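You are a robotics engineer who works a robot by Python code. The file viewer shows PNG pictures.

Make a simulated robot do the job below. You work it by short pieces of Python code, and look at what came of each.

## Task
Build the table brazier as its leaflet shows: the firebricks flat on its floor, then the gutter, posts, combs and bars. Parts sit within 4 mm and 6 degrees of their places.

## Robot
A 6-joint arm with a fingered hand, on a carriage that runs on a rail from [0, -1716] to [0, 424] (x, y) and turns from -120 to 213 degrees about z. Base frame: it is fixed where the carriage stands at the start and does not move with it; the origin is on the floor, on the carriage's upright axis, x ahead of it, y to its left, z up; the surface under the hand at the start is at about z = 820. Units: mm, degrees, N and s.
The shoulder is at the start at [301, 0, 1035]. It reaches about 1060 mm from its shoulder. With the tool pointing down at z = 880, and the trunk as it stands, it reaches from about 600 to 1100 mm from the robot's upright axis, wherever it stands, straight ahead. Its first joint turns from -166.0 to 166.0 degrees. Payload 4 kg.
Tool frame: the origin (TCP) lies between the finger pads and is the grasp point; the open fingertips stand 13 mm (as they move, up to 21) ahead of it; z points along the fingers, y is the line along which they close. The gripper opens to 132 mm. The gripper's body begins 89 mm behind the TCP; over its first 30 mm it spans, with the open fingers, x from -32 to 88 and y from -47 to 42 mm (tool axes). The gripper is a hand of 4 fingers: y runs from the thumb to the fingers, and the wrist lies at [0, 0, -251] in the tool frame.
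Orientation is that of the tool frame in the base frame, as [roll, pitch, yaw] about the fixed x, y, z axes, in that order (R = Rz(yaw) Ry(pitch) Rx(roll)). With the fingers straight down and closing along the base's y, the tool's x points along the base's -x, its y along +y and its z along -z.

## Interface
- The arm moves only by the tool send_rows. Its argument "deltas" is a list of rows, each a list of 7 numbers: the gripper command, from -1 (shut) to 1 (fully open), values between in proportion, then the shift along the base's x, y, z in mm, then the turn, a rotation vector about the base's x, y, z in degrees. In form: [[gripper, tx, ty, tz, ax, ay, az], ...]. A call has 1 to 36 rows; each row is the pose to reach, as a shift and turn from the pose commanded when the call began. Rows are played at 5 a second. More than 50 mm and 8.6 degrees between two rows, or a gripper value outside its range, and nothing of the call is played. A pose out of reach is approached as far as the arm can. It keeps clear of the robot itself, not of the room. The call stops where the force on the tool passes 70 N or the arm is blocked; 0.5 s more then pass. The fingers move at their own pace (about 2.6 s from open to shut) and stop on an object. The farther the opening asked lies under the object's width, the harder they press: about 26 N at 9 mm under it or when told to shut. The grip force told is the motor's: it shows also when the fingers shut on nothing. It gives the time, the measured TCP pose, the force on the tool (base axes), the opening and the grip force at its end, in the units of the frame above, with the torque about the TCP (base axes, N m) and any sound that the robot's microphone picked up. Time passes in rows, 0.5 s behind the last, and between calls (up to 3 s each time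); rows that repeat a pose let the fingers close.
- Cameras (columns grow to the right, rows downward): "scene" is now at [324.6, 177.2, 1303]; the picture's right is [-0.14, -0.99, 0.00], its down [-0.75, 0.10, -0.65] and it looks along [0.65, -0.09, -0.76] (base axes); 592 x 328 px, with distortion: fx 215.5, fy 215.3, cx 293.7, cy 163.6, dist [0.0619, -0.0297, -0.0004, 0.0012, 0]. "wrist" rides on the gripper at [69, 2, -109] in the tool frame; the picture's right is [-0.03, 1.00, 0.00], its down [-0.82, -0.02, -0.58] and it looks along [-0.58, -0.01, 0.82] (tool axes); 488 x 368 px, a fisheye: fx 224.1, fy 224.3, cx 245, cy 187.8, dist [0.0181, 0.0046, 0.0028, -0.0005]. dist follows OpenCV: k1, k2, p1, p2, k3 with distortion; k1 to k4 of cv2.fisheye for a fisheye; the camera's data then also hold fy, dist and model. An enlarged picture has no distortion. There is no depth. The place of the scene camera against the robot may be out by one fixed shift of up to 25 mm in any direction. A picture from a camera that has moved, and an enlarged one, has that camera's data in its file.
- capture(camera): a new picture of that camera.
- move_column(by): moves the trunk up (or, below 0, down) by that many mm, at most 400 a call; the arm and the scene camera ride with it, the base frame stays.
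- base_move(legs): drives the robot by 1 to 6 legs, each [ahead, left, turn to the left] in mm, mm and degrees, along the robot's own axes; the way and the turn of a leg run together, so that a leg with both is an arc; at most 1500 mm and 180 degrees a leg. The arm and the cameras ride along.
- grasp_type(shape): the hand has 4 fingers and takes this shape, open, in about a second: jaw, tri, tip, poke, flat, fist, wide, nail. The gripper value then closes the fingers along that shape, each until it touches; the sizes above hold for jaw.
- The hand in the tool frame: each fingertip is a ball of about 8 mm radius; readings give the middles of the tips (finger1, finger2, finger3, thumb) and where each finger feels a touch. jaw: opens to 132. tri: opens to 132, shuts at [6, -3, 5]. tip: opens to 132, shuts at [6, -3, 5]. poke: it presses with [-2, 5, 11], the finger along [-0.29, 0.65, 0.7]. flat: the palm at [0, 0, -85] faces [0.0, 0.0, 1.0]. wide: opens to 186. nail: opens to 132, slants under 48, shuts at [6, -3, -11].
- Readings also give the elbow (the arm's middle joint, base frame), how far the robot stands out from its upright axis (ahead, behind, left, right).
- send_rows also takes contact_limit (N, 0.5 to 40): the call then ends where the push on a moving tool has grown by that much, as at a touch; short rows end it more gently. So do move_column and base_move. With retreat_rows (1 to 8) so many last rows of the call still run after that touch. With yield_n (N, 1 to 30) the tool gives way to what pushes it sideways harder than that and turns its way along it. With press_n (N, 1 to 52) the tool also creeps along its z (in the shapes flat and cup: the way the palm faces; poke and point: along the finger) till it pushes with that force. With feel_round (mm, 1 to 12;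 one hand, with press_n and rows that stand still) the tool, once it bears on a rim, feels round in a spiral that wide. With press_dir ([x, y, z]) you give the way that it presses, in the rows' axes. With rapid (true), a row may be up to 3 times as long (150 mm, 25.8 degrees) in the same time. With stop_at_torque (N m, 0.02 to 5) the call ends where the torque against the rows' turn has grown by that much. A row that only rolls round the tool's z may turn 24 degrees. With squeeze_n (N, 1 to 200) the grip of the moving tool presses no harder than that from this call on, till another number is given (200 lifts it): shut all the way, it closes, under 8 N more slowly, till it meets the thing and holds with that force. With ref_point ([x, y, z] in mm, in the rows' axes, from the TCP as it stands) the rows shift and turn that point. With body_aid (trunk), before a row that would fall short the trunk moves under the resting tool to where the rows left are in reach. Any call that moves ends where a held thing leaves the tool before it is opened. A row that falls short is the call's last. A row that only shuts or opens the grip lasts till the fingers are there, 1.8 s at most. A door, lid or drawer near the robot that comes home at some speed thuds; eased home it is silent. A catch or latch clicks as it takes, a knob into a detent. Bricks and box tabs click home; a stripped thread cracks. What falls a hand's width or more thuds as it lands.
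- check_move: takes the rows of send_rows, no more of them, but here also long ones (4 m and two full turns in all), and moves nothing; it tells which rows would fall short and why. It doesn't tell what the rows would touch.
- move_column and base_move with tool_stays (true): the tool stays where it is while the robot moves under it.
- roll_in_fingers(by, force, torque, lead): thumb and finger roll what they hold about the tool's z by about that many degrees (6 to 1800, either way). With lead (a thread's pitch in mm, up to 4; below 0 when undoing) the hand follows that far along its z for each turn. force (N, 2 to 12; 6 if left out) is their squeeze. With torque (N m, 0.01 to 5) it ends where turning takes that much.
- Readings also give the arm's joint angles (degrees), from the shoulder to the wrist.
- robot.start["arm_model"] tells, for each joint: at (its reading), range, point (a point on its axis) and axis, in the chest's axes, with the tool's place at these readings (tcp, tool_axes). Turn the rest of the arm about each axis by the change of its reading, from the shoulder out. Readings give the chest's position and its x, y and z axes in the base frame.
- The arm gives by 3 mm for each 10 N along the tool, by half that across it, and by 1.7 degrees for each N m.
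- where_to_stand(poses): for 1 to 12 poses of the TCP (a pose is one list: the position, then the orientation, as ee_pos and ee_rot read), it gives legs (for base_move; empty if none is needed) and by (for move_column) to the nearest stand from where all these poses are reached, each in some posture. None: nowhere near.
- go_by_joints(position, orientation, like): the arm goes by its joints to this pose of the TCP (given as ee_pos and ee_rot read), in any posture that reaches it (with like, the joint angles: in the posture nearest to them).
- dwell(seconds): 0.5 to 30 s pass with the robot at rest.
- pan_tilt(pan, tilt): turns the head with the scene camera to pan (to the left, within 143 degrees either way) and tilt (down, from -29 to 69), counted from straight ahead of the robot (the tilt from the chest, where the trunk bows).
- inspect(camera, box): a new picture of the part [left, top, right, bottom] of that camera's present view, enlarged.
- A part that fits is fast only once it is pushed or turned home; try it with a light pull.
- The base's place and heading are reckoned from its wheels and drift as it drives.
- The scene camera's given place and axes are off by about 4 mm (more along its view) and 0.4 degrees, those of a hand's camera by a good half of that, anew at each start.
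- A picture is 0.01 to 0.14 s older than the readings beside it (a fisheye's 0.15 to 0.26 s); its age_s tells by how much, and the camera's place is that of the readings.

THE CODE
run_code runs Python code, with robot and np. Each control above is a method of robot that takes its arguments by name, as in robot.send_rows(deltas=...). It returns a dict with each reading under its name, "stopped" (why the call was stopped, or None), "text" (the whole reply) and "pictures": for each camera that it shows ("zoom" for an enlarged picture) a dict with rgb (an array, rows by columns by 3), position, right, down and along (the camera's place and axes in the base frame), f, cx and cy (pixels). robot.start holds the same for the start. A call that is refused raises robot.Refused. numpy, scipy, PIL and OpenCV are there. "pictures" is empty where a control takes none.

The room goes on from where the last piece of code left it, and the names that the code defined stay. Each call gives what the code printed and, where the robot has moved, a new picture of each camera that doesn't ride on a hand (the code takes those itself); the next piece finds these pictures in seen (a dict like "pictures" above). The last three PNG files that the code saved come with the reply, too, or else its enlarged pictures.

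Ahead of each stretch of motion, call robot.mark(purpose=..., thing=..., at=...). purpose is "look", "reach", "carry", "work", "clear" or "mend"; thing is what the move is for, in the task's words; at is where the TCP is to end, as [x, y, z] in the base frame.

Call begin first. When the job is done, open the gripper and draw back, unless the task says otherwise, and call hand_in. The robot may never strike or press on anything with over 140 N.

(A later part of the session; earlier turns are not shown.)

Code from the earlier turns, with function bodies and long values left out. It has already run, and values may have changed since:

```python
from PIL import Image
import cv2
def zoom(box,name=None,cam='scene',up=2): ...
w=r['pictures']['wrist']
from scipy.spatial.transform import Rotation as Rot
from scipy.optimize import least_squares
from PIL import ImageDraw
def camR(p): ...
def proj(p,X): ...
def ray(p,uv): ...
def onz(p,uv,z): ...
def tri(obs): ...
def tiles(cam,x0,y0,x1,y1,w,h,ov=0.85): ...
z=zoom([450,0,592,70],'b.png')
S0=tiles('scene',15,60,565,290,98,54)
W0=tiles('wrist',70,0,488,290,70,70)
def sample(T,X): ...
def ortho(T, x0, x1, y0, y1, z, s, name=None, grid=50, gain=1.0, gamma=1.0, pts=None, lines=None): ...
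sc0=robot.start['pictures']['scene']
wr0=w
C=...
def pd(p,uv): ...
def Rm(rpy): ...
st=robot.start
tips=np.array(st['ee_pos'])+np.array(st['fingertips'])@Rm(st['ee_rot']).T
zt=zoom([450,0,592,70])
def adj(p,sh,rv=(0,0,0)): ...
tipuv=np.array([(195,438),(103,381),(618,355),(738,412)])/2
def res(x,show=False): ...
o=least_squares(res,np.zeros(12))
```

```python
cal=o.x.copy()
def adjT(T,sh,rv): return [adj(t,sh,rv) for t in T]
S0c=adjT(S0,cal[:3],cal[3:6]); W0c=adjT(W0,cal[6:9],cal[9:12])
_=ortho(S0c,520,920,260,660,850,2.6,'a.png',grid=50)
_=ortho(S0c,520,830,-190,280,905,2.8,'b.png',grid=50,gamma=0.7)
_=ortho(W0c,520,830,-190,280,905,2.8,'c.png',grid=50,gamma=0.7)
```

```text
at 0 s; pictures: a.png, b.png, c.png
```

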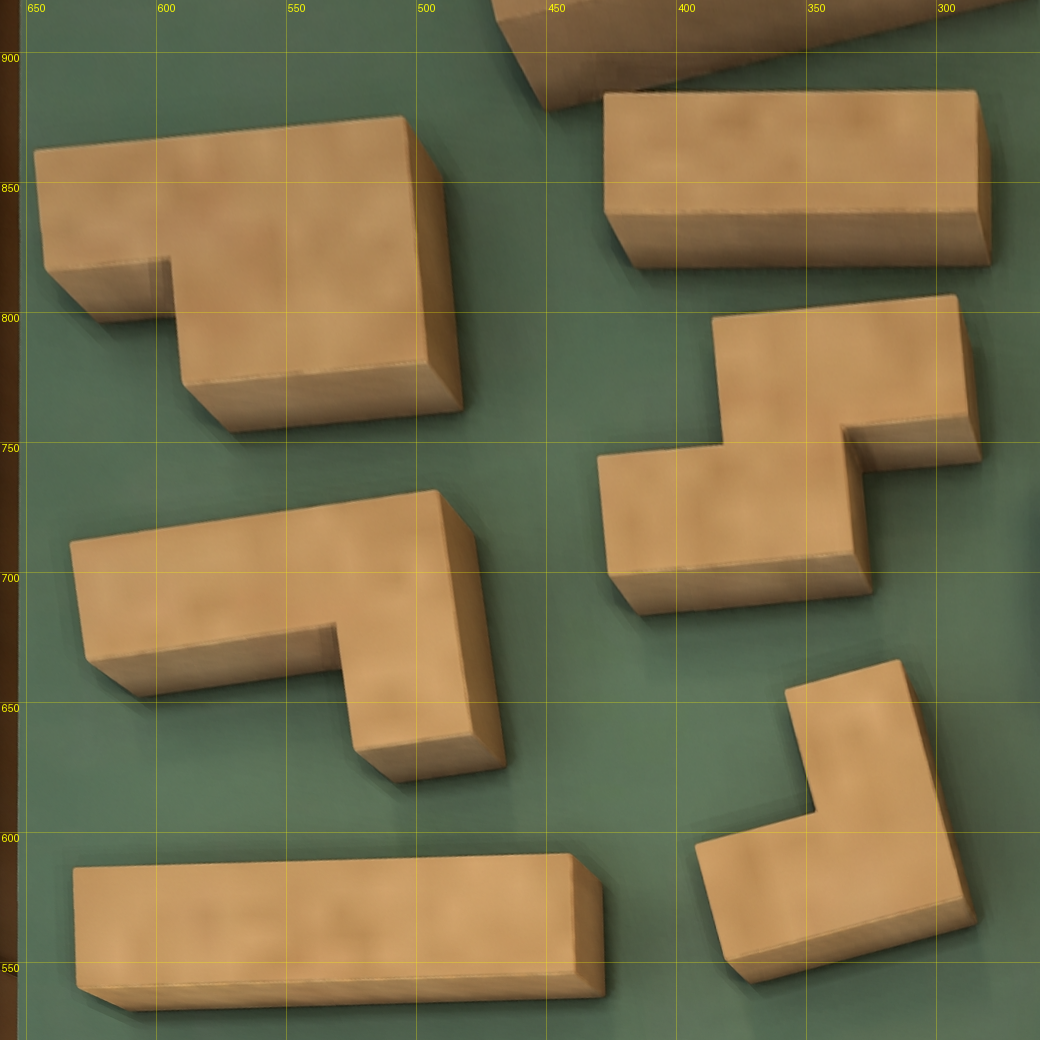

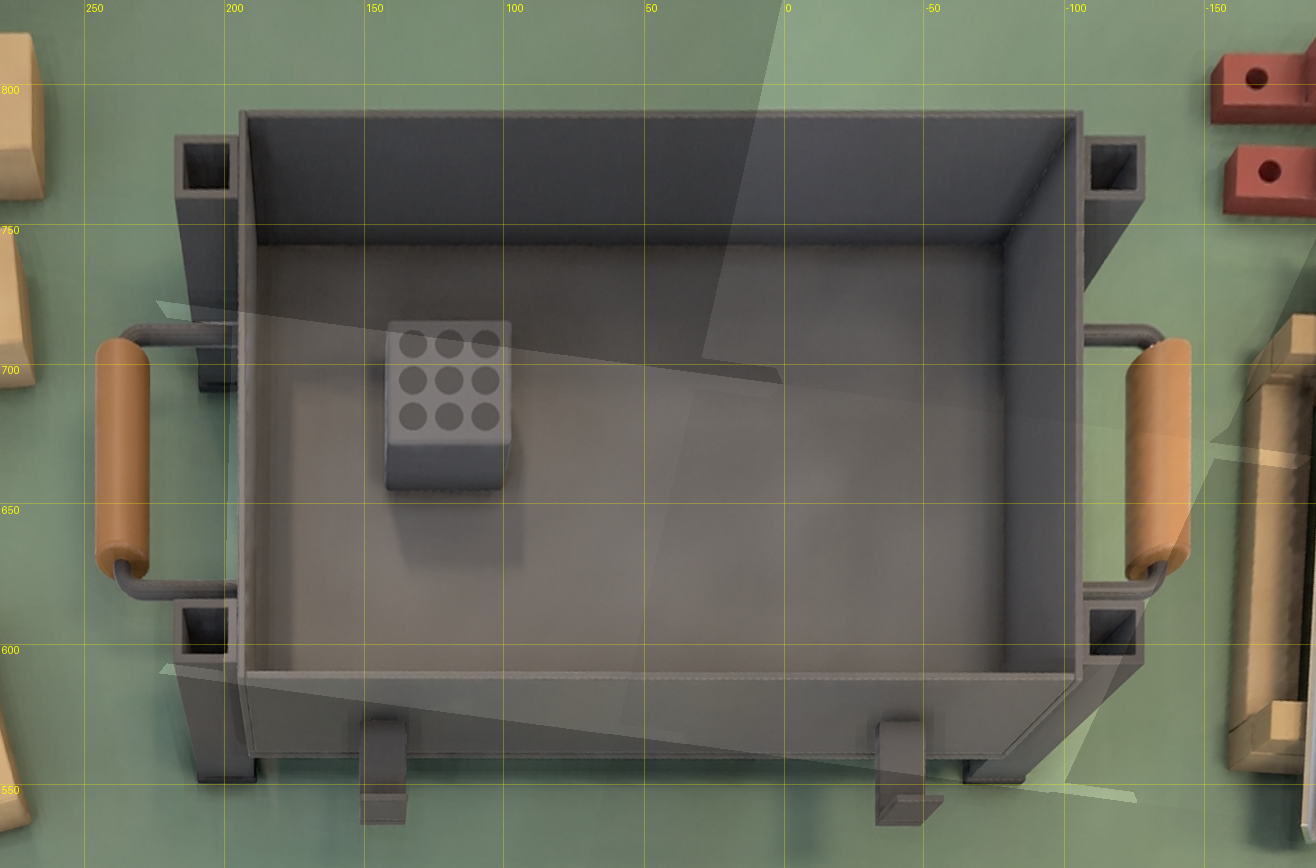

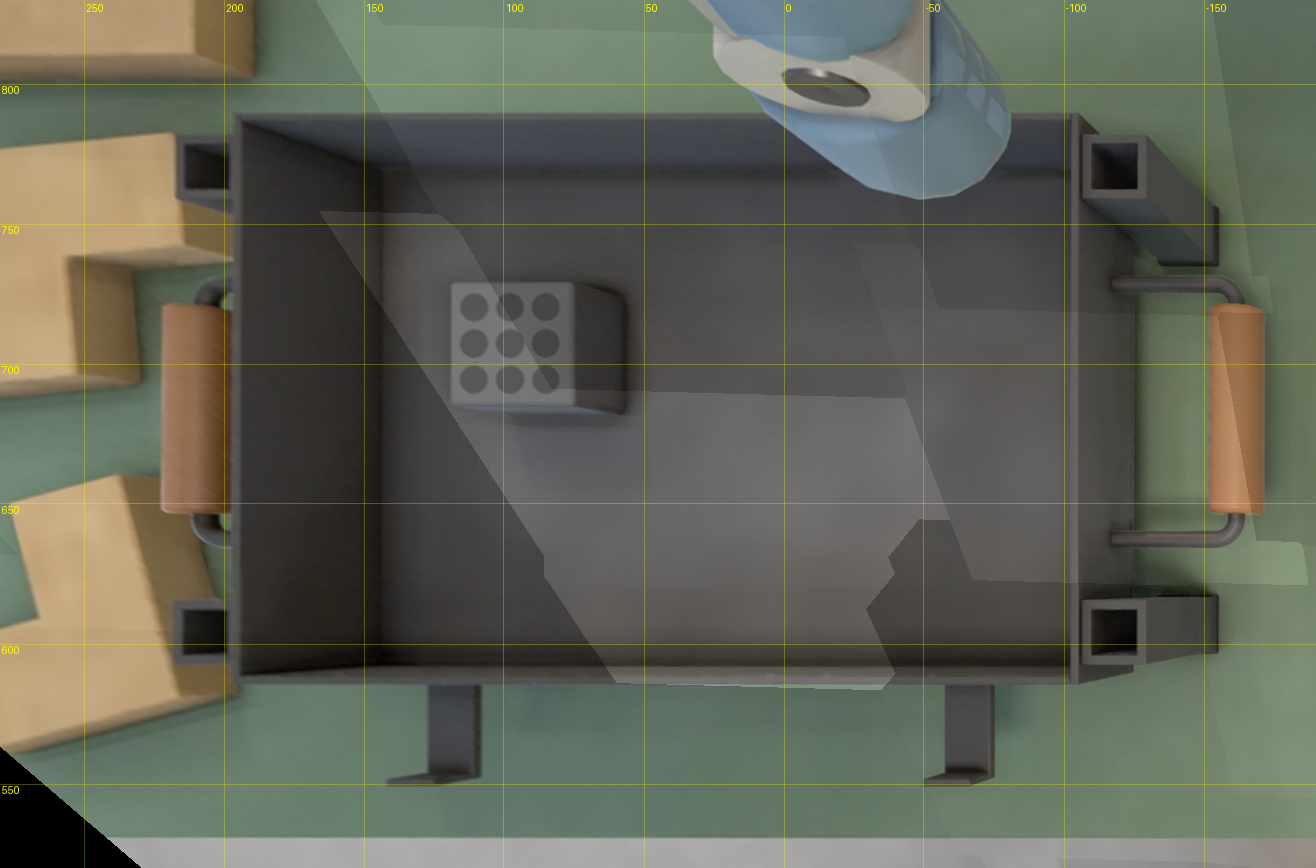

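```python
from scipy.ndimage import map_coordinates, gaussian_filter1d
def Rz(a):
    a=np.radians(a); return np.array([[np.cos(a),-np.sin(a),0],[np.sin(a),np.cos(a),0],[0,0,1]])
def place(E,pos,R): return np.array(E,float)@R.T+np.array(pos)
def loop(P,z): return [[(P[i][0],P[i][1],z),(P[(i+1)%len(P)][0],P[(i+1)%len(P)][1],z)] for i in range(len(P))]
def rect(x0,x1,y0,y1): return [(x0,y0),(x1,y0),(x1,y1),(x0,y1)]
def prism(P,z0,z1): return loop(P,z1)+loop(P,z0)+[[(p[0],p[1],z0),(p[0],p[1],z1)] for p in P]
def occluded(X,c,boxes,eps=0.6):
    out=np.zeros(len(X),bool)
    for pos,R,lo,hi in boxes:
        a=(X-pos)@R; b=(c-pos)@R; d=b-a; lo=np.array(lo)+eps; hi=np.array(hi)-eps
        with np.errstate(all='ignore'):
            t1=(lo-a)/d; t2=(hi-a)/d
        tn=np.minimum(t1,t2).max(1); tf=np.maximum(t1,t2).min(1)
        out|=(tn<tf)&(tf>0)&(tn<1)
    return out
def measure(T,E,boxes,win=3.0,step=10,ming=2.5,margin=2.0):
    """T: corrected tiles. returns list of (edge index, s, ray dir in camera axes, strength)"""
    M=[]; c=T[0]['position']
    for t in T:
        if 'g' not in t: t['g']=t['rgb'].astype(np.float32)
    for i,(A,B) in enumerate(E):
        L=np.linalg.norm(B-A)
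        if L<2*margin+2: continue
        n=max(1,int(round((L-2*margin)/step))); bs=np.linspace(margin/L,1-margin/L,n+1)
        for s0,s1 in zip(bs[:-1],bs[1:]):
            X=A+np.linspace(s0,s1,9)[:,None]*(B-A)
            if occluded(X,c,boxes).any(): continue
            best=None
            for t in T:
                if ((X-t['position'])@t['along']).min()<5: continue
                uv=proj(t,X[[0,-1]]); h,w_=t['rgb'].shape[:2]
                m=min(uv[:,0].min(),w_-1-uv[:,0].max(),uv[:,1].min(),h-1-uv[:,1].max())
                sc=min(m,25)*t['f']
                if m>8 and (best is None or sc>best[0]): best=(sc,t)
            if best is None: continue
            t=best[1]; uv=proj(t,X); d=uv[-1]-uv[0]
            if np.linalg.norm(d)<2: continue
            d/=np.linalg.norm(d); nn=np.array([-d[1],d[0]])
            r0=ray(t,[uv[4],uv[4]+nn]); mmpp=np.linalg.norm(r0[0]-r0[1])*np.linalg.norm(X[4]-c)
            Wp=max(win/mmpp,1.0); off=np.arange(-Wp-2,Wp+2.01,0.25)
            uu=np.linspace(uv[0],uv[-1],max(5,int(np.linalg.norm(uv[-1]-uv[0]))))
            P=uu[:,None,:]+off[None,:,None]*nn
            pr=np.stack([map_coordinates(t['g'][:,:,k],[P[...,1],P[...,0]],order=1,mode='nearest').mean(0) for k in range(3)],1)
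            g=np.linalg.norm(gaussian_filter1d(pr,2.4,axis=0,order=1,mode='nearest'),axis=1)*4
            pk=[j for j in range(1,len(g)-1) if g[j]>=g[j-1] and g[j]>g[j+1] and abs(off[j])<=Wp and g[j]>ming]
            if not pk: continue
            j=max(pk,key=lambda j:g[j]*np.exp(-0.5*(off[j]/Wp*1.2)**2))
            dj=0.5*(g[j-1]-g[j+1])/(g[j-1]-2*g[j]+g[j+1]); o_=off[j]+0.25*dj
            M.append((i,(s0+s1)/2,camR(t)@ray(t,uu.mean(0)+o_*nn)[0],g[j],mmpp))
    return M
def eres(cam,E,M):
    if not M: return np.zeros(0)
    idx=np.array([m[0] for m in M]); s=np.array([m[1] for m in M]); d=np.array([m[2] for m in M])@camR(cam)
    A=E[idx,0];B=E[idx,1]; n=np.cross(A-cam['position'],B-cam['position']); n/=np.linalg.norm(n,axis=1,keepdims=True)
    return (d*n).sum(1)*np.linalg.norm(A+s[:,None]*(B-A)-cam['position'],axis=1)
# bricks: outlines in cell corners (u = +x far, v = +y left), final orientation, origin at the tray's centre
CELLS={'V':[(0,0),(0,1),(1,0)],'I3':[(0,2),(0,3),(0,4)],'I4':[(0,5),(1,5),(2,5),(3,5)],'P':[(1,4),(2,3),(2,4),(3,3),(3,4)],'L':[(2,0),(3,0),(3,1),(3,2)],'S':[(1,2),(1,3),(2,1),(2,2)]}
OUT={'V':[(0,0),(0,2),(1,2),(1,1),(2,1),(2,0)],'I3':[(0,2),(0,5),(1,5),(1,2)],'I4':[(0,5),(0,6),(4,6),(4,5)],'P':[(1,4),(1,5),(4,5),(4,3),(2,3),(2,4)],'L':[(2,0),(2,1),(3,1),(3,3),(4,3),(4,0)],'S':[(1,2),(1,4),(2,4),(2,3),(3,3),(3,1),(2,1),(2,2)]}
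def cxy(r,c,pitch): return np.array([(2-r)*pitch,(3-c)*pitch])
def bcen(n,pitch): return np.mean([cxy(r+.5,c+.5,pitch) for r,c in CELLS[n]],0)
def boutline(n,pitch,gap):
    P=np.array([cxy(r,c,pitch) for r,c in OUT[n]])-bcen(n,pitch); Q=[]
    ar=sum(P[i-1][0]*P[i][1]-P[i][0]*P[i-1][1] for i in range(len(P)))
    for i in range(len(P)):
        e0=P[i]-P[i-1]; e1=P[(i+1)%len(P)]-P[i]; e0=e0/np.linalg.norm(e0); e1=e1/np.linalg.norm(e1)
        Q.append(P[i]+np.sign(ar)*gap/2*(np.array([-e0[1],e0[0]])+np.array([-e1[1],e1[0]])))
    return Q
def brickE(n,pos,R,pitch,gap,th): return place(prism(boutline(n,pitch,gap),-th,0),pos,R)
def brickB(n,pos,R,pitch,gap,th):
    B=[]; cs=CELLS[n]; c0=bcen(n,pitch); h=(pitch-gap)/2
    for a in cs:
        for b in cs:
            if (b[0]-a[0],b[1]-a[1]) in((0,1),(1,0)):
                pa=cxy(a[0]+.5,a[1]+.5,pitch)-c0; pb=cxy(b[0]+.5,b[1]+.5,pitch)-c0
                B.append((np.array(pos),R,np.r_[np.minimum(pa,pb)-h,-th],np.r_[np.maximum(pa,pb)+h,0]))
    return B
def px2(u,v): return np.array([920-v/2.6,660-u/2.6])
picks={'I3':[(604,93),(977,91),(977,211),(605,213)],'P':[(172,258),(45,269),(34,151),(405,116),(427,361),(182,384)],'S':[(712,318),(958,295),(968,414),(843,426),(854,551),(608,574),(597,457),(723,445)],
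'L':[(438,490),(70,542),(87,660),(336,623),(354,749),(472,733)],'I4':[(73,868),(571,853),(574,973),(77,988)],'V':[(901,659),(963,897),(725,960),(695,845),(816,812),(785,689)]}
B0={}
for n,pp in picks.items():
    Q=np.array([px2(*q) for q in pp]); O=np.array(boutline(n,48.7,3)); best=None
    for rev in(1,-1):
        for k in range(len(Q)):
            Qk=np.roll(Q[::rev],k,0); a=O-O.mean(0); b=Qk-Qk.mean(0)
            ang=np.degrees(np.arctan2((a[:,0]*b[:,1]-a[:,1]*b[:,0]).sum(),(a*b).sum())); R=Rz(ang)[:2,:2]
            e=np.abs(a@R.T-b).max()
            if best is None or e<best[0]-1e-6: best=(e,ang,Qk.mean(0)-R@O.mean(0))
    B0[n]=np.r_[best[2],best[1]]; print(n,best)
```

```text
I3 (np.float64(0.23572403155748134), np.float64(0.3011987420083401), array([861.54, 355.87]))
P (np.float64(0.3248465484353442), np.float64(95.27654053792669), array([827.29, 562.03]))
S (np.float64(0.5114047058248161), np.float64(5.302514165723559), array([752.69, 358.89]))
L (np.float64(0.3784503880204242), np.float64(-171.94950378753947), array([688.66, 545.48]))
I4 (np.float64(0.29400553702681975), np.float64(91.7239261454837), array([565.96, 535.48]))
V (np.float64(0.5165859943382434), np.float64(-165.24466663918673), array([602.91, 337.55]))
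at 0 s; pictures: none, as the robot has not moved
```

```python
P=dict(zt=827.,th=22.5,pitch=48.7,gap=3.,bx=688.3,by=44.4,ba=0.,zr=907.5,ix=98.7,iy=147.8,wt=2.5,zf=863.,zv=885.,vh=23.,sx=83.,sy=161.8,so=11.3,si=8.4,zs=904.7,zb=860.)
for n in B0: P[n+'x'],P[n+'y'],P[n+'a']=B0[n]
for i,k in enumerate(['csx','csy','csz','csa','csb','csc']): P[k]=cal[i]
for k in ['cwx','cwy','cwz','cwa','cwb','cwc']: P[k]=0.
def trayM(P):
    ix,iy,wt=P['ix'],P['iy'],P['wt']; ox,oy=ix+wt,iy+wt; E=[];Bx=[]
    pos=np.array([P['bx'],P['by'],0]);R=Rz(P['ba'])
    E+=loop(rect(-ox,ox,-oy,oy),P['zr'])+loop(rect(-ix,ix,-iy,iy),P['zr'])+loop(rect(-ix,ix,-iy,iy),P['zf'])
    v=cxy(1.5,1.5,P['pitch']); h=P['vh']; E+=prism(rect(v[0]-h,v[0]+h,v[1]-h,v[1]+h),P['zf'],P['zv'])
    Bx.append(([v[0]-h,v[1]-h,P['zf']],[v[0]+h,v[1]+h,P['zv']]))
    for a in(1,-1):
        for b in(1,-1):
            cx,cy=a*P['sx'],b*P['sy']; so,si=P['so'],P['si']
            E+=loop(rect(cx-si,cx+si,cy-si,cy+si),P['zs'])
            E+=[[(cx-so,cy+b*so,P['zs']),(cx+so,cy+b*so,P['zs'])],[(cx-so,cy-so,P['zs']),(cx-so,cy+so,P['zs'])],[(cx+so,cy-so,P['zs']),(cx+so,cy+so,P['zs'])]]
            Bx.append(([cx-so,cy-so,P['zt']],[cx+so,cy+so,P['zs']]))
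    Bx+=[([ix-.6,-oy,P['zb']],[ox+.6,oy,P['zr']]),([-ox-.6,-oy,P['zb']],[-ix+.6,oy,P['zr']]),([-ox,iy-.6,P['zb']],[ox,oy+.6,P['zr']]),([-ox,-oy-.6,P['zb']],[ox,-iy+.6,P['zr']]),([-ox,-oy,P['zb']],[ox,oy,P['zf']]),([-40,183,875],[40,203,893])]
    return place(E,pos,R),[(pos,R,lo,hi) for lo,hi in Bx]
def mkbrick(n):
    def f(P):
        pos=[P[n+'x'],P[n+'y'],P['zt']+P['th']];R=Rz(P[n+'a'])
        return brickE(n,pos,R,P['pitch'],P['gap'],P['th']),brickB(n,pos,R,P['pitch'],P['gap'],P['th'])
    return f
OBJ={'tray':trayM}
for n in B0: OBJ[n]=mkbrick(n)
VIEWS={'S0':dict(T=S0,kind='s'),'W0':dict(T=W0,kind='w',R=Rm(st['ee_rot']))}
def vadj(V,P):
    if V['kind']=='s': return np.array([P['csx'],P['csy'],P['csz']]),np.array([P['csa'],P['csb'],P['csc']])
    return V['R']@np.array([P['cwx'],P['cwy'],P['cwz']]),V['R']@np.array([P['cwa'],P['cwb'],P['cwc']])
def vT(v,P_=None):
    V=VIEWS[v]; 
    for t in V['T']:
        if 'g' not in t: t['g']=t['rgb']
    return adjT(V['T'],*vadj(V,P_ or P))
def vcam(v,P): V=VIEWS[v]; return adj(V['T'][0],*vadj(V,P))
def measure_all(pairs,P,win,occ=None,**kw):
    out={}
    boxes=sum([OBJ[n](P)[1] for n in (occ if occ is not None else OBJ)],[])
    for v,n in pairs: out[(v,n)]=measure(vT(v,P),OBJ[n](P)[0],boxes+VIEWS[v].get('boxes',[]),win=win,**kw)
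    return out
PRI={'csx':(0,15),'csy':(0,15),'csz':(0,15),'csa':(0,.25),'csb':(0,.25),'csc':(0,.25),'cwx':(0,1.3),'cwy':(0,1.3),'cwz':(0,2),'cwa':(0,.15),'cwb':(0,.15),'cwc':(0,.15)}
def fit(MM,P,keys,extra=None,sig=0.5,verbose=True):
    def f(x):
        Q=dict(P); Q.update(zip(keys,x)); r=[]; Ec={}
        for (v,n),M in MM.items():
            if n not in Ec: Ec[n]=OBJ[n](Q)[0]
            e=eres(vcam(v,Q),Ec[n],M)/sig
            r.append(np.sign(e)*np.sqrt(np.log1p(e*e)))
        r.append([(Q[k]-PRI[k][0])/PRI[k][1] if k in PRI else (Q[k]-P[k])/20 for k in keys])
        if extra: r.append(extra(Q))
        return np.concatenate(r)
    o=least_squares(f,[P[k] for k in keys],x_scale=1.0,max_nfev=30)
    Q=dict(P); Q.update(zip(keys,map(float,o.x))); sd=np.sqrt(np.diag(np.linalg.inv(o.jac.T@o.jac)))
    if verbose:
        print(' '.join(f'{k}={Q[k]:.2f}({s:.2f})' for k,s in zip(keys,sd)))
        print(' '.join(f'{v}/{n}:{len(M)},{np.median(np.abs(eres(vcam(v,Q),OBJ[n](Q)[0],M))):.2f}' for (v,n),M in MM.items() if M))
    return Q
def tipx(Q): return (proj(adj(zt,[Q['csx'],Q['csy'],Q['csz']],[Q['csa'],Q['csb'],Q['csc']]),tips)-tipuv).ravel()/2
pairs=[('S0',n) for n in OBJ]+[('W0',n) for n in('tray','I3','S','V')]
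keys=[k for k in P if k!='zb']
for win in(2.0,1.2):
    MM=measure_all(pairs,P,win); P=fit(MM,P,keys,tipx)
def overlay(v,names,x0,x1,y0,y1,z,s,name,gamma=0.8,P_=None,hide=True):
    Q=P_ or P; T=vT(v,Q); c=T[0]['position']; im=ortho(T,x0,x1,y0,y1,z,s,gamma=gamma); I=Image.fromarray(im); d=ImageDraw.Draw(I)
    boxes=sum([OBJ[n](Q)[1] for n in names],[])
    for n in names:
        for A,B in OBJ[n](Q)[0]:
            X=A+np.linspace(0,1,max(3,int(np.linalg.norm(B-A)*s/7)))[:,None]*(B-A)
            if hide: X=X[~occluded(X,c,boxes)]
            X=c+(X-c)*((z-c[2])/(X[:,2]-c[2]))[:,None]
            for q in X:
                u,vv=(y1-q[1])*s,(x1-q[0])*s; d.point([(round(u),round(vv))],fill=(0,255,255))
    I.save(name)
overlay('S0',list(OBJ),520,900,-150,450,880,2.2,'a.png')
```

```text
zt=830.80(2.31) th=19.55(0.18) pitch=48.73(0.31) gap=2.19(0.11) bx=687.48(1.23) by=44.53(1.76) ba=-0.08(0.12) zr=907.64(1.82) ix=98.74(0.61) iy=147.58(0.91) wt=2.38(0.07) zf=862.81(2.10) zv=885.19(1.97) vh=23.15(0.17) sx=82.91(0.52) sy=161.94(1.00) so=11.33(0.13) si=8.22(0.12) zs=905.63(1.84) I3x=861.60(2.20) I3y=356.14(3.59) I3a=0.33(0.16) Px=827.40(2.38) Py=562.81(4.83) Pa=95.30(0.20) Sx=752.69(1.84) Sy=359.24(3.56) Sa=5.37(0.15) Lx=688.79(2.06) Ly=546.25(4.68) La=-171.89(0.17) I4x=565.94(2.08) I4y=536.15(4.59) I4a=91.65(0.14) Vx=602.91(1.67) Vy=337.70(3.40) Va=-164.97(0.18) csx=1.06(2.31) csy=-21.57(2.38) csz=7.53(1.00) csa=-0.14(0.03) csb=-0.04(0.05) csc=0.04(0.12) cwx=1.35(0.88) cwy=-0.09(1.09) cwz=-0.10(0.84) cwa=-0.08(0.05) cwb=0.02(0.06) cwc=0.10(0.12)
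S0/tray:298,0.20 S0/I3:60,0.12 S0/P:72,0.18 S0/S:73,0.13 S0/L:72,0.06 S0/I4:75,0.10 S0/V:58,0.06 W0/tray:274,0.12 W0/I3:60,0.14 W0/S:57,0.11 W0/V:40,0.11
zt=829.99(2.31) th=19.35(0.16) pitch=48.89(0.31) gap=2.16(0.11) bx=687.79(1.23) by=45.50(1.77) ba=-0.08(0.12) zr=906.41(1.83) ix=99.01(0.61) iy=148.02(0.91) wt=2.54(0.07) zf=861.82(2.11) zv=884.13(1.97) vh=23.26(0.17) sx=83.22(0.52) sy=162.53(1.00) so=11.43(0.12) si=8.24(0.12) zs=904.54(1.84) I3x=862.52(2.20) I3y=358.15(3.61) I3a=0.36(0.16) Px=828.15(2.38) Py=565.40(4.84) Pa=95.33(0.18) Sx=753.12(1.84) Sy=361.19(3.58) Sa=5.40(0.15) Lx=688.86(2.06) Ly=548.67(4.69) La=-171.87(0.17) I4x=565.63(2.08) I4y=538.43(4.61) I4a=91.67(0.14) Vx=602.79(1.67) Vy=339.56(3.41) Va=-164.92(0.18) csx=-0.30(2.32) csy=-20.09(2.39) csz=7.52(1.00) csa=-0.15(0.03) csb=-0.10(0.05) csc=0.04(0.12) cwx=1.42(0.88) cwy=-0.47(1.09) cwz=-0.19(0.82) cwa=-0.10(0.04) cwb=-0.02(0.05) cwc=0.08(0.12)
S0/tray:273,0.09 S0/I3:60,0.10 S0/P:72,0.12 S0/S:72,0.14 S0/L:72,0.07 S0/I4:75,0.08 S0/V:58,0.06 W0/tray:269,0.15 W0/I3:59,0.14 W0/S:61,0.09 W0/V:41,0.11
at 0 s; pictures: a.png
```

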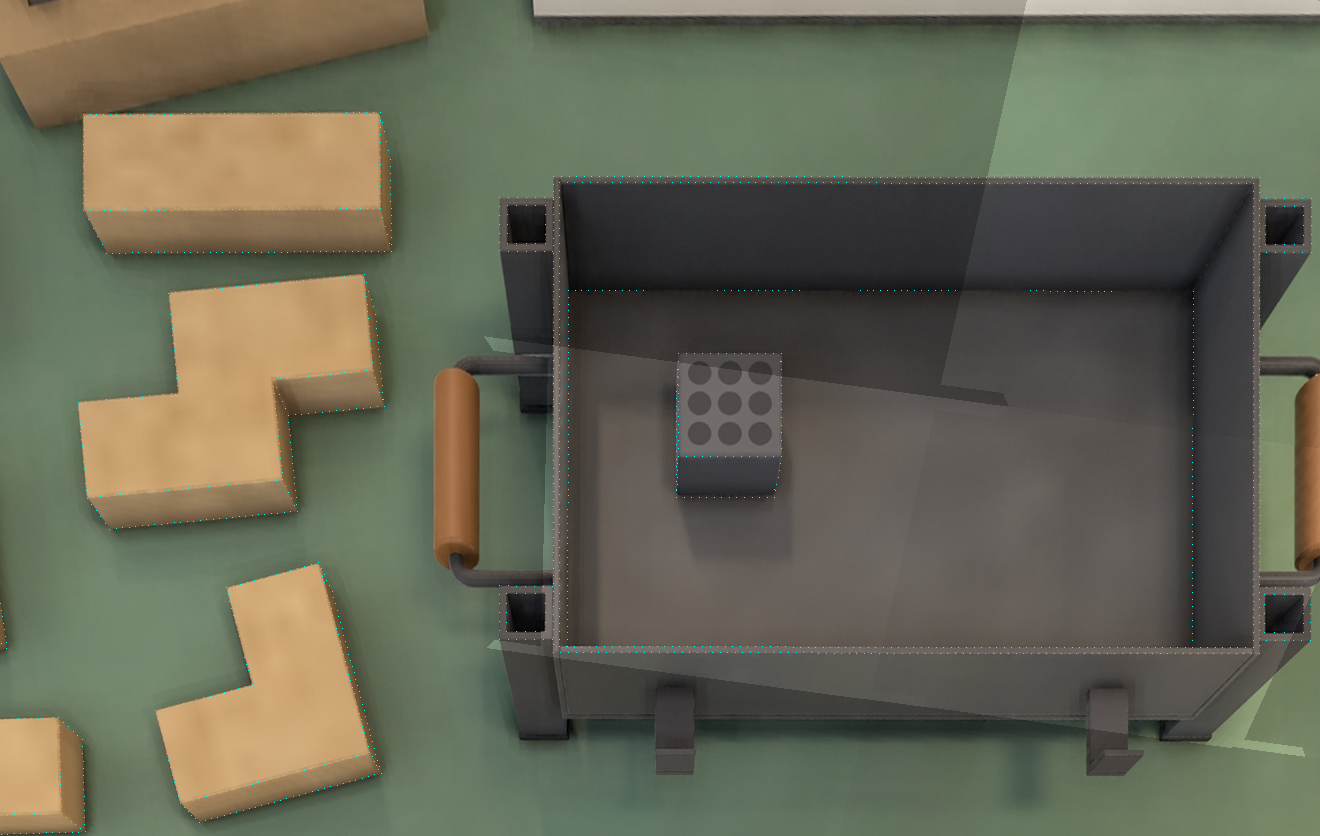

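```python
R0=np.diag([-1.,1,-1])
def RR(phi,tx=0,ty=0): return Rot.from_rotvec(np.radians([tx,ty,0])).as_matrix()@Rz(phi)@R0
G=dict(last=robot.start,phi=0.,gap=132.,full=132.)
def cur():
    r=G['last']; R=Rm(r['ee_rot']); z=-R[:,2]; ax=np.cross([0,0,1],z); s=np.linalg.norm(ax)
    t=ax/s*np.degrees(np.arcsin(s)) if s>1e-9 else np.zeros(3)
    Rp=Rot.from_rotvec(np.radians(-t)).as_matrix()@R@R0.T; ph=np.degrees(np.arctan2(Rp[1,0],Rp[0,0]))
    ph+=360*np.round((G['phi']-ph)/360)
    return np.r_[r['ee_pos'],ph,t[0],t[1],G['gap']]
def W(x=None,y=None,z=None,phi=None,tx=None,ty=None,g=None,v=None,r=None): return dict(q=[x,y,z,phi,tx,ty,g],v=v,r=r)
def plan(wps,v=225,wmax=40,acc=500,rad=40,start=None):
    q0=cur() if start is None else np.array(start,float); Q=[q0]; Vs=[]; Rs=[]
    for w_ in wps:
        Q.append(np.array([a if a is not None else b for a,b in zip(w_['q'],Q[-1])],float)); Vs.append(w_['v'] or v); Rs.append(rad if w_['r'] is None else w_['r'])
    def ln(a,b): return max(np.linalg.norm((b-a)[:3]),np.linalg.norm((b-a)[3:6])*v/wmax*0.3,1e-6)
    pts=[Q[0]];vs=[Vs[0]]
    def add(fn,vv,n=40):
        for u in np.linspace(0,1,n+1)[1:]: pts.append(fn(u)); vs.append(vv)
    p=Q[0]
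    for i in range(1,len(Q)):
        if i<len(Q)-1 and Rs[i-1]>0:
            l0,l1=ln(Q[i-1],Q[i]),ln(Q[i],Q[i+1]); a=Q[i]+(Q[i-1]-Q[i])*min(.5,Rs[i-1]/l0); b=Q[i]+(Q[i+1]-Q[i])*min(.5,Rs[i-1]/l1)
            add(lambda u:p+(a-p)*u,Vs[i-1]); add(lambda u:(1-u)**2*a+2*u*(1-u)*Q[i]+u*u*b,max(Vs[i-1],Vs[i])); p=b
        else: add(lambda u:p+(Q[i]-p)*u,Vs[i-1]); p=Q[i]
    pts=np.array(pts); vs=np.array(vs,float); d=np.diff(pts,axis=0)
    dl=np.linalg.norm(d[:,:3],axis=1); ds=np.maximum.reduce([dl,np.linalg.norm(d[:,3:6],axis=1)*v/wmax,np.abs(d[:,6])*v/60*(dl<1e-9)])+1e-9
    vv=np.r_[0,np.minimum(vs[1:]*np.where(dl>1e-9,ds/np.maximum(dl,1e-9),1e9),v)]; vv[-1]=0
    for i in range(1,len(vv)): vv[i]=min(vv[i],np.sqrt(vv[i-1]**2+2*acc*ds[i-1]))
    for i in range(len(vv)-2,-1,-1): vv[i]=min(vv[i],np.sqrt(vv[i+1]**2+2*acc*ds[i]))
    t=np.r_[0,np.cumsum(2*ds/(vv[1:]+vv[:-1]+1e-9))]; n=max(1,int(np.ceil(t[-1]/0.2)))
    ts=np.arange(1,n+1)*t[-1]/n
    return np.stack([np.interp(ts,t,pts[:,k]) for k in range(7)],1)
def torows(Qs,q0):
    Rs=RR(*q0[3:6]); rows=[]; prev=np.zeros(3)
    for q in Qs:
        rv=Rot.from_matrix(RR(*q[3:6])@Rs.T).as_rotvec(degrees=True); n=np.linalg.norm(rv)
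        if n>90:
            alt=rv-360*rv/n
            if np.linalg.norm(alt-prev)<np.linalg.norm(rv-prev): rv=alt
        prev=rv
        rows.append([float(np.clip(2*q[6]/G['full']-1,-1,1))]+[float(a) for a in q[:3]-q0[:3]]+[float(a) for a in rv])
    return rows
def brief(r):
    s=f"t={r['time']} q={cur()[:6]} F={r['wrist_force']} T={r['wrist_torque']} gap={r['finger_gap']} grip={r['grip_force']}"
    known=('time','ee_pos','ee_rot','wrist_force','wrist_torque','finger_gap','grip_force','shape','fingertips','joint angles','elbow','trunk travel','robot x','stands out','chest','head pan')
    ex=[l for l in r['text'].split('\n') if not l.startswith(known)]
    print(s,'| stop:',r['stopped'],'|',' ; '.join(ex))
def run(Qs,**kw):
    while len(Qs):
        part,Qs=Qs[:36],Qs[36:]; q0=cur()
        r=robot.send_rows(deltas=torows(part,q0),**kw); G['last']=r; G['gap']=part[-1][6]
        G['phi']=part[np.argmin(np.linalg.norm(part[:,:3]-r['ee_pos'],axis=1)+np.array([Rot.from_matrix(RR(*q[3:6])@Rm(r['ee_rot']).T).magnitude()*100 for q in part]))][3]
        brief(r)
        if r['stopped']: break
    return r
def go(*wps,hold=0,v=225,acc=500,rad=40,**kw):
    Qs=plan(wps,v=v,acc=acc,rad=rad)
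    if hold: Qs=np.r_[Qs,[Qs[-1]]*hold]
    return run(Qs,**kw)
def chk(*qs):
    rows=torows([np.r_[q,[0]*(6-len(q)),50] for q in qs],cur()); r=robot.check_move(deltas=rows); print(r['text'])
chk((862,358,960,0),(862,358,845,0),(762,20,875,0),(688,-60,875,0))
chk((700,300,960,-40),(566,538,845,-88),(828,565,845,-85))
chk((700,0,960,0),(612,100,875,0),(600,45,875,-90),(565,45,880,-90))
chk((1030,-370,960,-40),(1030,-370,840,-40))
chk((800,200,1000,0),(970,300,930,13),(935,440,930,13),(935,440,1030,13))
print(robot.where_to_stand(poses=[[565,45,880,180,0,90],[1040,-370,840,180,0,140],[828,565,845,180,0,95]]))
```

```text
every row is in reach
fingertips at the last pose, as now bent (base frame): [[671.0, 14.0, 870.0], [707.0, 14.0, 870.0], [707.0, -134.0, 870.0], [671.0, -134.0, 870.0]]
every row is in reach
fingertips at the last pose, as now bent (base frame): [[901.0, 589.0, 840.0], [904.0, 553.0, 840.0], [757.0, 540.0, 840.0], [754.0, 576.0, 840.0]]
would fall short: row 4 (row 4: joint 3 at its end (1 is at the shoulder); short by 26.0 mm and 0.0 degrees; the last pose is in reach with the trunk moved by -100.0 mm; with body_aid the robot looks for a place from which the rows are in reach)
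fingertips at the last pose, as now bent (base frame): [[640.0, 63.0, 875.0], [640.0, 27.0, 875.0], [492.0, 27.0, 875.0], [492.0, 63.0, 875.0]]
would fall short: row 1, 2 (row 1: the arm is stretched; short by 46.0 mm and 4.0 degrees; no clear posture reaches the last pose from here; it does with the tool turned by [3.0, -30.0, 0.0] degrees about the base axes; with body_aid the robot looks for a place from which the rows are in reach)
fingertips at the last pose, as now bent (base frame): [[1065.0, -302.0, 835.0], [1093.0, -325.0, 835.0], [997.0, -439.0, 835.0], [970.0, -416.0, 835.0]]
would fall short: row 4 (row 4: the arm is stretched; short by 21.0 mm and 0.0 degrees; no clear posture reaches the last pose from here; it does with the tool turned by [25.0, -16.0, 0.0] degrees about the base axes; with body_aid the robot looks for a place from which the rows are in reach)
fingertips at the last pose, as now bent (base frame): [[902.0, 508.0, 1025.0], [937.0, 516.0, 1025.0], [970.0, 372.0, 1025.0], [935.0, 363.0, 1025.0]]
{'stopped': None, 'text': 'legs: None\nby: None', 'legs': None, 'by': None, 'pictures': {}}
at 0 s; pictures: scene
```

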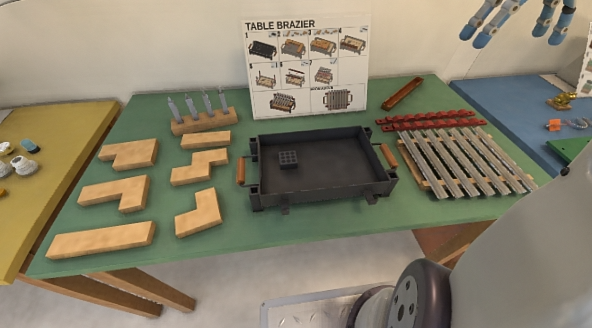

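```python
robot.mark(purpose='reach',thing='straight 3-cell firebrick',at=[860,358,845])
r=robot.grasp_type(shape='wide'); G['last']=r; G['full']=186.; G['gap']=186.; brief(r); print(r['fingertips'])
r=go(W(730,40,1060,0,0,0,g=168)); print(r['fingertips'], r['chest position'])
def wview(name,box=(20,0,468,290),sz=75):
    r=G['last']; T=tiles('wrist',*box,sz,sz); VIEWS[name]=dict(T=T,kind='w',R=Rm(r['ee_rot']),q=cur(),tips=np.array(r['fingertips']),pos=np.array(r['ee_pos']))
    # the fingers hide things: boxes round them
    R=Rm(r['ee_rot']); bx=[]
    for tp in r['fingertips']:
        sg=np.sign(tp[1]); 
        for u in np.linspace(0,1,7):
            c=np.array(tp)*(1-u)+u*np.array([tp[0],sg*max(45,abs(tp[1])*.7),-85]); h=10+5*u
            bx.append((np.array(r['ee_pos']),R,c-h,c+h))
    bx.append((np.array(r['ee_pos']),R,[-35,-45,-140],[35,45,-82]))
    VIEWS[name]['boxes']=bx
    return T
def wshot(name='w.png'):
    p=robot.capture(camera='wrist')['pictures']['wrist']; Image.fromarray(p['rgb']).resize((976,736),Image.LANCZOS).save(name); return p
wview('W1'); wshot()
```

```text
t=0.9 q=[ 694.  -276.9 1164.2   -0.     0.1   -0. ] F=[0.5, 0.3, -0.1] T=[0.01, -0.01, 0.0] gap=184.9 grip=0.1 | stop: None | 
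[[18.1, 101.8, -11.5], [-18.4, 102.0, -12.0], [-18.1, -101.9, -12.2], [18.1, -100.8, -13.7]]
t=3.3 q=[ 733.2   38.5 1059.1   -0.     0.     0. ] F=[0.6, -0.4, 0.0] T=[-0.01, 0.02, -0.03] gap=166.7 grip=0.1 | stop: None | joints allow a turn about the tool's z of: [250.0, -80.0]
[[18.2, 92.6, -5.0], [-18.9, 91.8, -6.5], [-19.0, -92.6, -5.8], [18.3, -92.4, -6.7]] [301.4, -0.3, 1035.3]
at 3 s; pictures: scene, w.png
```

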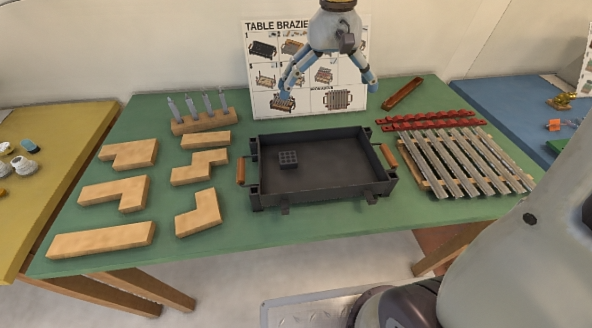

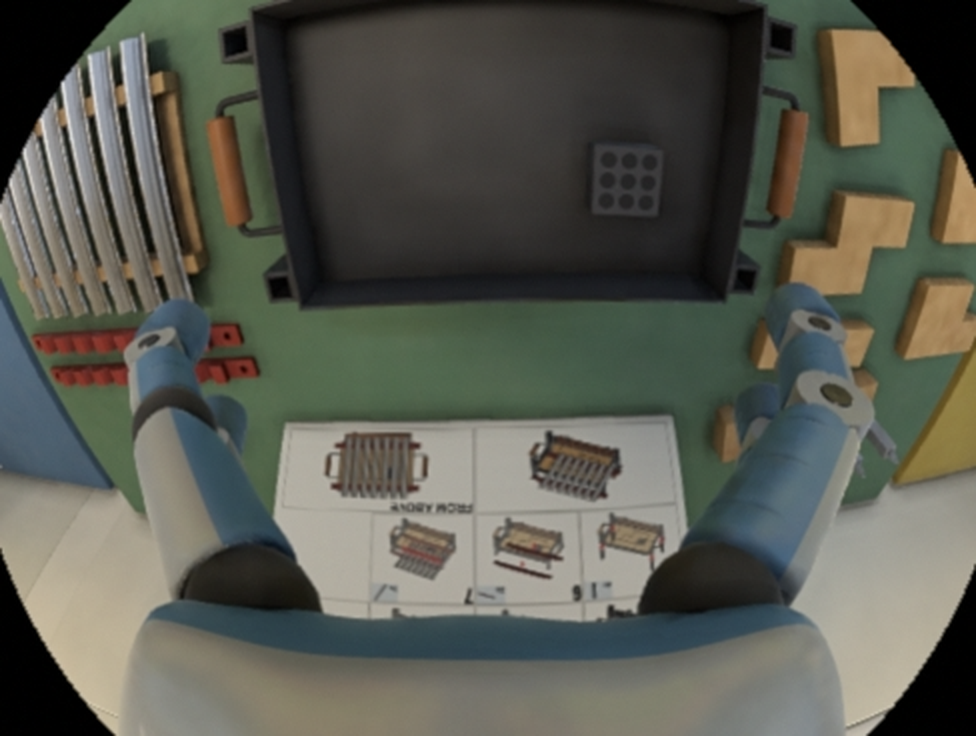

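```python
Rs_=Rm(st['ee_rot']); CAMT=Rs_.T@(wr0['position']-np.array(st['ee_pos'])); CAMR=camR(wr0)@Rs_
def tcp_from(p):
    R=camR(p).T@CAMR; return p['position']-R@CAMT,R
print(CAMT, tcp_from(VIEWS['W1']['T'][0])[0], tcp_from(VIEWS['W1']['T'][-1])[0], G['last']['ee_pos'])
overlay('W1',list(OBJ),520,900,-150,450,906,2.2,'a.png')
# scale scan
def scaled(P,k):
    Q=dict(P); c=vcam('W0',P)['position']
    for a in('th','pitch','gap','ix','iy','wt','vh','sx','sy','so','si'): Q[a]=P[a]*k
    for a in('zt','zr','zf','zv','zs','zb'): Q[a]=c[2]+(P[a]-c[2])*k
    for n in list(B0)+['b']: Q[n+'x']=c[0]+(P[n+'x']-c[0])*k; Q[n+'y']=c[1]+(P[n+'y']-c[1])*k
    s=vcam('S0',P)['position']; d=(s-c)*(k-1); Q['csx']+=d[0];Q['csy']+=d[1];Q['csz']+=d[2]
    return Q
for k in np.arange(0.99,1.035,0.005):
    Q=scaled(P,k); M=measure_all([('W1','tray')],Q,1.0)[('W1','tray')]; print(round(k,3),len(M),sum(m[3] for m in M))
```

```text
[  69.6     2.09 -109.  ] [ 732.94   39.05 1058.18] [ 732.94   39.05 1058.18] [733.2, 38.5, 1059.1]
0.99 93 1478.507623099592
0.995 101 1655.1808794158378
1.0 104 1696.0602726471343
1.005 126 1893.6352935454147
1.01 103 1778.137365275162
1.015 153 2404.7485057336676
1.02 139 2229.7831732859536
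1.025 187 3134.9378155282834
1.03 273 4527.47361462432
at 3 s; pictures: a.png
```

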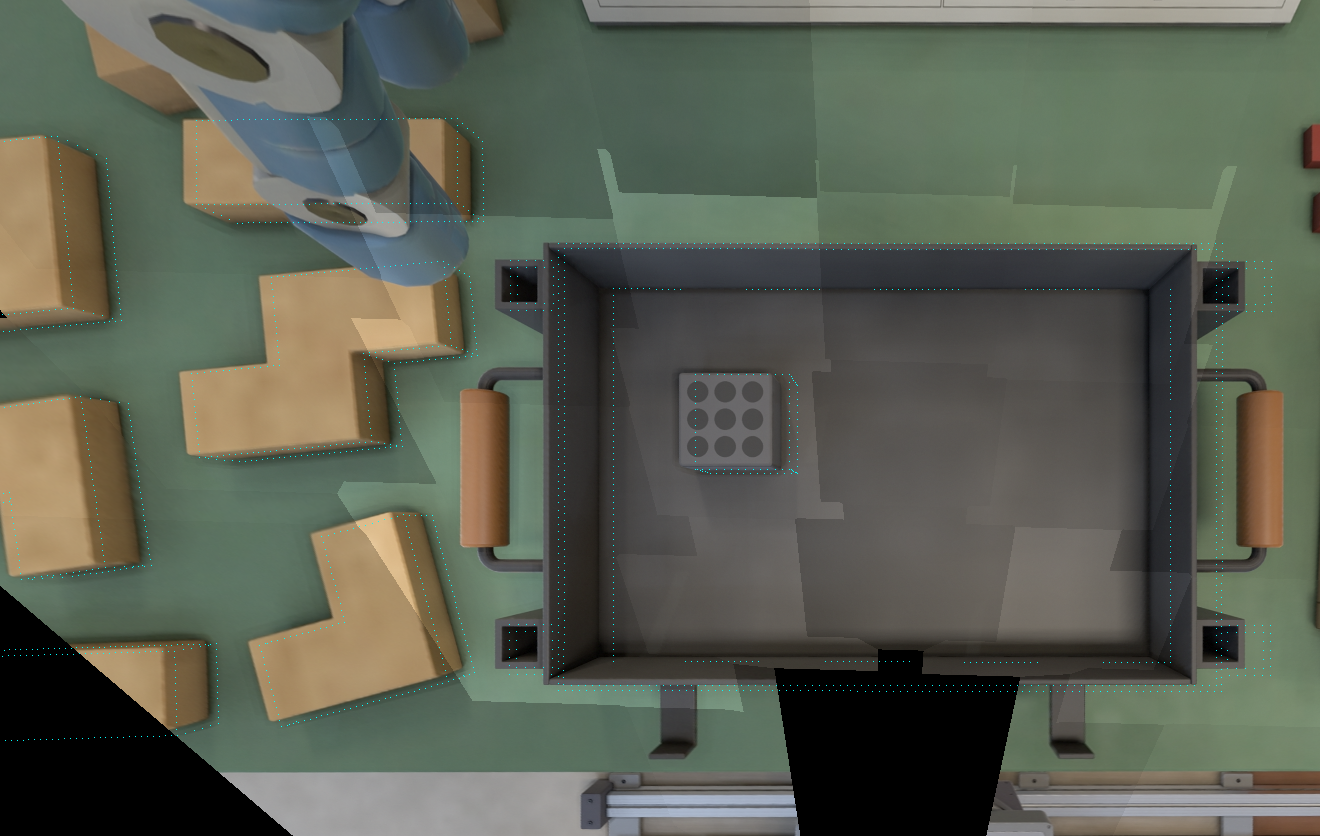

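```python
def vadj(V,P):
    if V['kind']=='s': sh,rv=np.array([P['csx'],P['csy'],P['csz']]),np.array([P['csa'],P['csb'],P['csc']])
    else: sh,rv=V['R']@np.array([P['cwx'],P['cwy'],P['cwz']]),V['R']@np.array([P['cwa'],P['cwb'],P['cwc']])
    n=V.get('name')
    if n and n+'_x' in P: sh=sh+[P[n+'_'+a] for a in 'xyz']; rv=rv+[P[n+'_'+a] for a in 'abc']
    return sh,rv
def vkeys(n,sp=0.5,sr=0.08):
    VIEWS[n]['name']=n
    for a in 'xyzabc': P.setdefault(n+'_'+a,0.); PRI[n+'_'+a]=(0,sp if a in 'xyz' else sr)
    return [n+'_'+a for a in 'xyzabc']
P=scaled(P,1.029)
vkeys('W0');vkeys('W1')
pairs=[('S0',n) for n in OBJ]+[('W0',n) for n in('tray','I3','S','V')]+[('W1',n) for n in OBJ]
keys=[k for k in P if k!='zb']
for win in(2.0,1.2):
    MM=measure_all(pairs,P,win); P=fit(MM,P,keys,verbose=win<2)
print(tipx(P)*4)
z=zoom([270,0,390,105],'a.png')
r=G['last']; tp=np.array(r['ee_pos'])+np.array(r['fingertips'])@Rm(r['ee_rot']).T
zc=adj(z,*vadj(VIEWS['S0'],P)); uv=proj(zc,tp)*2+.5
I=Image.open('a.png'); d=ImageDraw.Draw(I)
for (u,v),X in zip(uv,tp):
    rr=8*2*z['f']/((X-zc['position'])@zc['along']); d.ellipse([u-rr,v-rr,u+rr,v+rr],outline=(255,0,0))
I.save('a.png')
```

```text
zt=816.98(2.14) th=19.86(0.09) pitch=50.24(0.12) gap=2.24(0.09) bx=691.45(1.36) by=54.47(1.37) ba=-0.07(0.10) zr=895.51(2.07) ix=101.71(0.22) iy=151.96(0.33) wt=2.57(0.05) zf=849.82(2.11) zv=872.68(2.09) vh=23.84(0.08) sx=85.46(0.20) sy=166.83(0.37) so=11.72(0.08) si=8.48(0.09) zs=893.60(2.07) I3x=871.02(1.64) I3y=375.73(1.75) I3a=0.35(0.13) Px=835.72(1.82) Py=588.67(2.08) Pa=95.34(0.15) Sx=758.63(1.58) Sy=378.77(1.71) Sa=5.39(0.12) Lx=692.53(1.75) Ly=571.39(2.02) La=-171.88(0.13) I4x=565.96(1.74) I4y=560.73(2.00) I4a=91.69(0.12) Vx=604.19(1.54) Vy=356.44(1.67) Va=-164.92(0.14) csx=-6.51(1.58) csy=-8.59(1.57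) csz=7.32(2.02) csa=-0.12(0.03) csb=-0.12(0.03) csc=0.08(0.10) cwx=-0.05(1.28) cwy=0.06(1.28) cwz=0.12(1.94) cwa=0.02(0.06) cwb=-0.01(0.06) cwc=0.09(0.10) W0_x=0.11(0.44) W0_y=-0.01(0.49) W0_z=-0.40(0.40) W0_a=0.09(0.06) W0_b=-0.04(0.06) W0_c=-0.00(0.05) W1_x=-0.11(0.44) W1_y=0.01(0.48) W1_z=0.39(0.40) W1_a=-0.09(0.05) W1_b=0.04(0.06) W1_c=-0.02(0.06)
S0/tray:301,0.09 S0/I3:60,0.09 S0/P:75,0.14 S0/S:78,0.15 S0/L:75,0.07 S0/I4:75,0.08 S0/V:60,0.06 W0/tray:282,0.13 W0/I3:59,0.13 W0/S:60,0.09 W0/V:40,0.10 W1/tray:284,0.09 W1/I3:5,0.06 W1/P:34,0.06 W1/S:63,0.09 W1/L:57,0.19 W1/I4:20,0.10 W1/V:50,0.08
[ 27.01 -12.23  26.42 -11.32  24.64 -12.73  25.43 -12.54]
at 3 s; pictures: a.png
```

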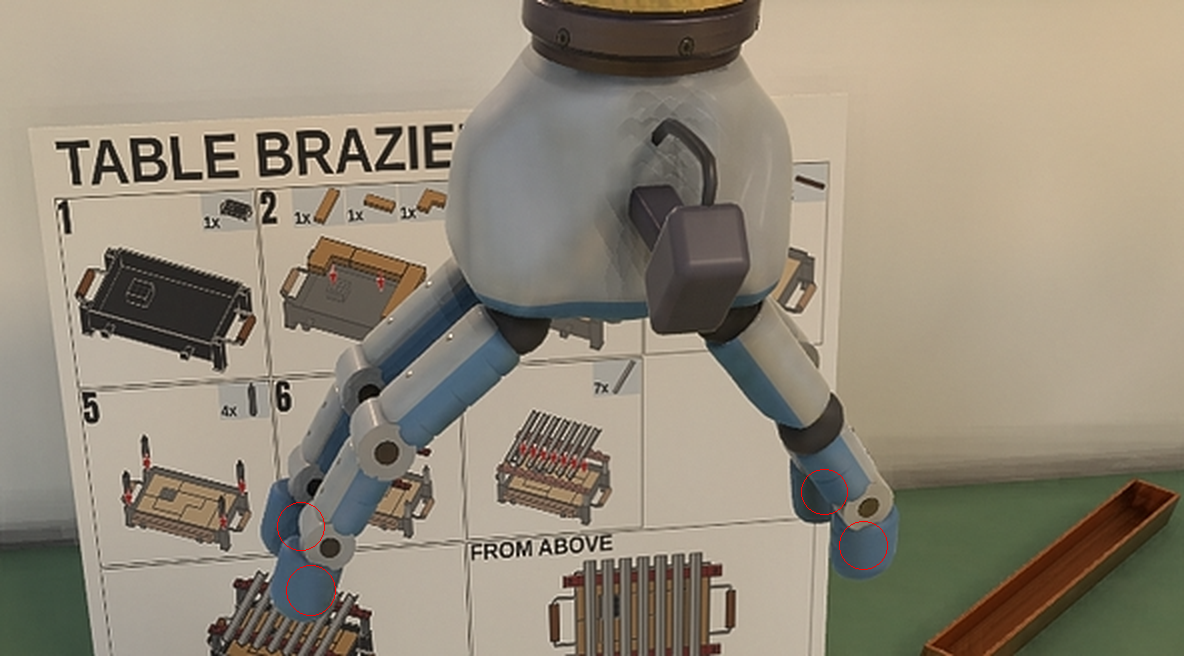

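```python
def look(cam,X,half,name=None,size=900,v=None,pts=None,rad=None,up=None,gamma=1.0,T=None,P_=None,names=None):
    """a virtual pinhole view aimed at X, +-half mm wide there"""
    Q=P_ or P; V=VIEWS[v]; X=np.array(X,float)
    if T is None:
        base=sc0 if cam=='scene' else wr0; b=dict(base); t0=V['T'][0]
        for k in('position','right','down','along'): b[k]=t0[k]
        b=adj(b,*vadj(V,Q)); a=X-b['position']; D=np.linalg.norm(a); a/=D
        e1=np.cross(b['down'],a); e1/=np.linalg.norm(e1); e2=np.cross(a,e1)
        uv=proj(b,[X+half*(i*e1+j*e2) for i in(-1,1) for j in(-1,1)]); H,Wd=base['rgb'].shape[:2]
        x0,y0=np.maximum(uv.min(0),0); x1,y1=np.minimum(uv.max(0),[Wd,H])
        tw,th_=(98,54) if cam=='scene' else (75,75)
        if x1-x0<tw: x0=np.clip((x0+x1-tw)/2,0,Wd-tw); x1=x0+tw
        if y1-y0<th_: y0=np.clip((y0+y1-th_)/2,0,H-th_); y1=y0+th_
        T=tiles(cam,x0,y0,x1,y1,tw,th_)
    Tc=adjT(T,*vadj(V,Q)); c=Tc[0]['position']; a=X-c; D=np.linalg.norm(a); a/=D
    dn=Tc[0]['down'] if up is None else -np.array(up,float)
    e1=np.cross(dn,a); e1/=np.linalg.norm(e1); e2=np.cross(a,e1)
    p=dict(position=c,right=e1,down=e2,along=a,f=size/2*D/half,cx=size/2,cy=size/2)
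    u=(np.arange(size)-size/2)/p['f']; UU,VV=np.meshgrid(u,u)
    im=sample(Tc,c+D*(a+UU.reshape(-1,1)*e1+VV.reshape(-1,1)*e2)).reshape(size,size,3)
    p['rgb']=(255*(im/255)**gamma).astype(np.uint8); I=Image.fromarray(p['rgb']); d=ImageDraw.Draw(I)
    if pts is not None:
        for q,(uu,vv) in zip(np.array(pts,float),proj(p,pts)):
            if rad: rr=rad*p['f']/((q-c)@a); d.ellipse([uu-rr,vv-rr,uu+rr,vv+rr],outline=(255,0,0))
            d.line([uu-3,vv,uu+3,vv],fill=(255,0,0)); d.line([uu,vv-3,uu,vv+3],fill=(255,0,0))
    if names:
        boxes=sum([OBJ[n](Q)[1] for n in names],[])
        for n in names:
            for A,B in OBJ[n](Q)[0]:
                Y=A+np.linspace(0,1,max(3,int(np.linalg.norm(B-A)*size/half/14)))[:,None]*(B-A); Y=Y[~occluded(Y,c,boxes)]; Y=Y[(Y-c)@a>5]
                if len(Y): d.point([tuple(q) for q in np.round(proj(p,Y))],fill=(0,255,255))
    if name: I.save(name)
    p['I']=I; p['T']=T
    return p
def tipsW():
    r=G['last']; return np.array(r['ee_pos'])+np.array(r['fingertips'])@Rm(r['ee_rot']).T
pos,R=tcp_from(VIEWS['W1']['T'][0]); tp=pos+np.array(r['fingertips'])@R.T
a=look('wrist',tp[[0,1]].mean(0),35,v='W1',pts=tp,rad=8,size=550); b=look('wrist',tp[[2,3]].mean(0),35,v='W1',pts=tp,rad=8,size=550)
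Image.fromarray(np.hstack([np.array(b['I']),np.array(a['I'])])).save('a.png')
LF=look('wrist',[975,-75,875],95,'b.png',v='W1',up=[1,0,1],size=1000)
LF2=look('wrist',[975,125,875],95,'c.png',v='W1',up=[1,0,1],size=1000)
```

```text
at 3 s; pictures: a.png, b.png, c.png
```

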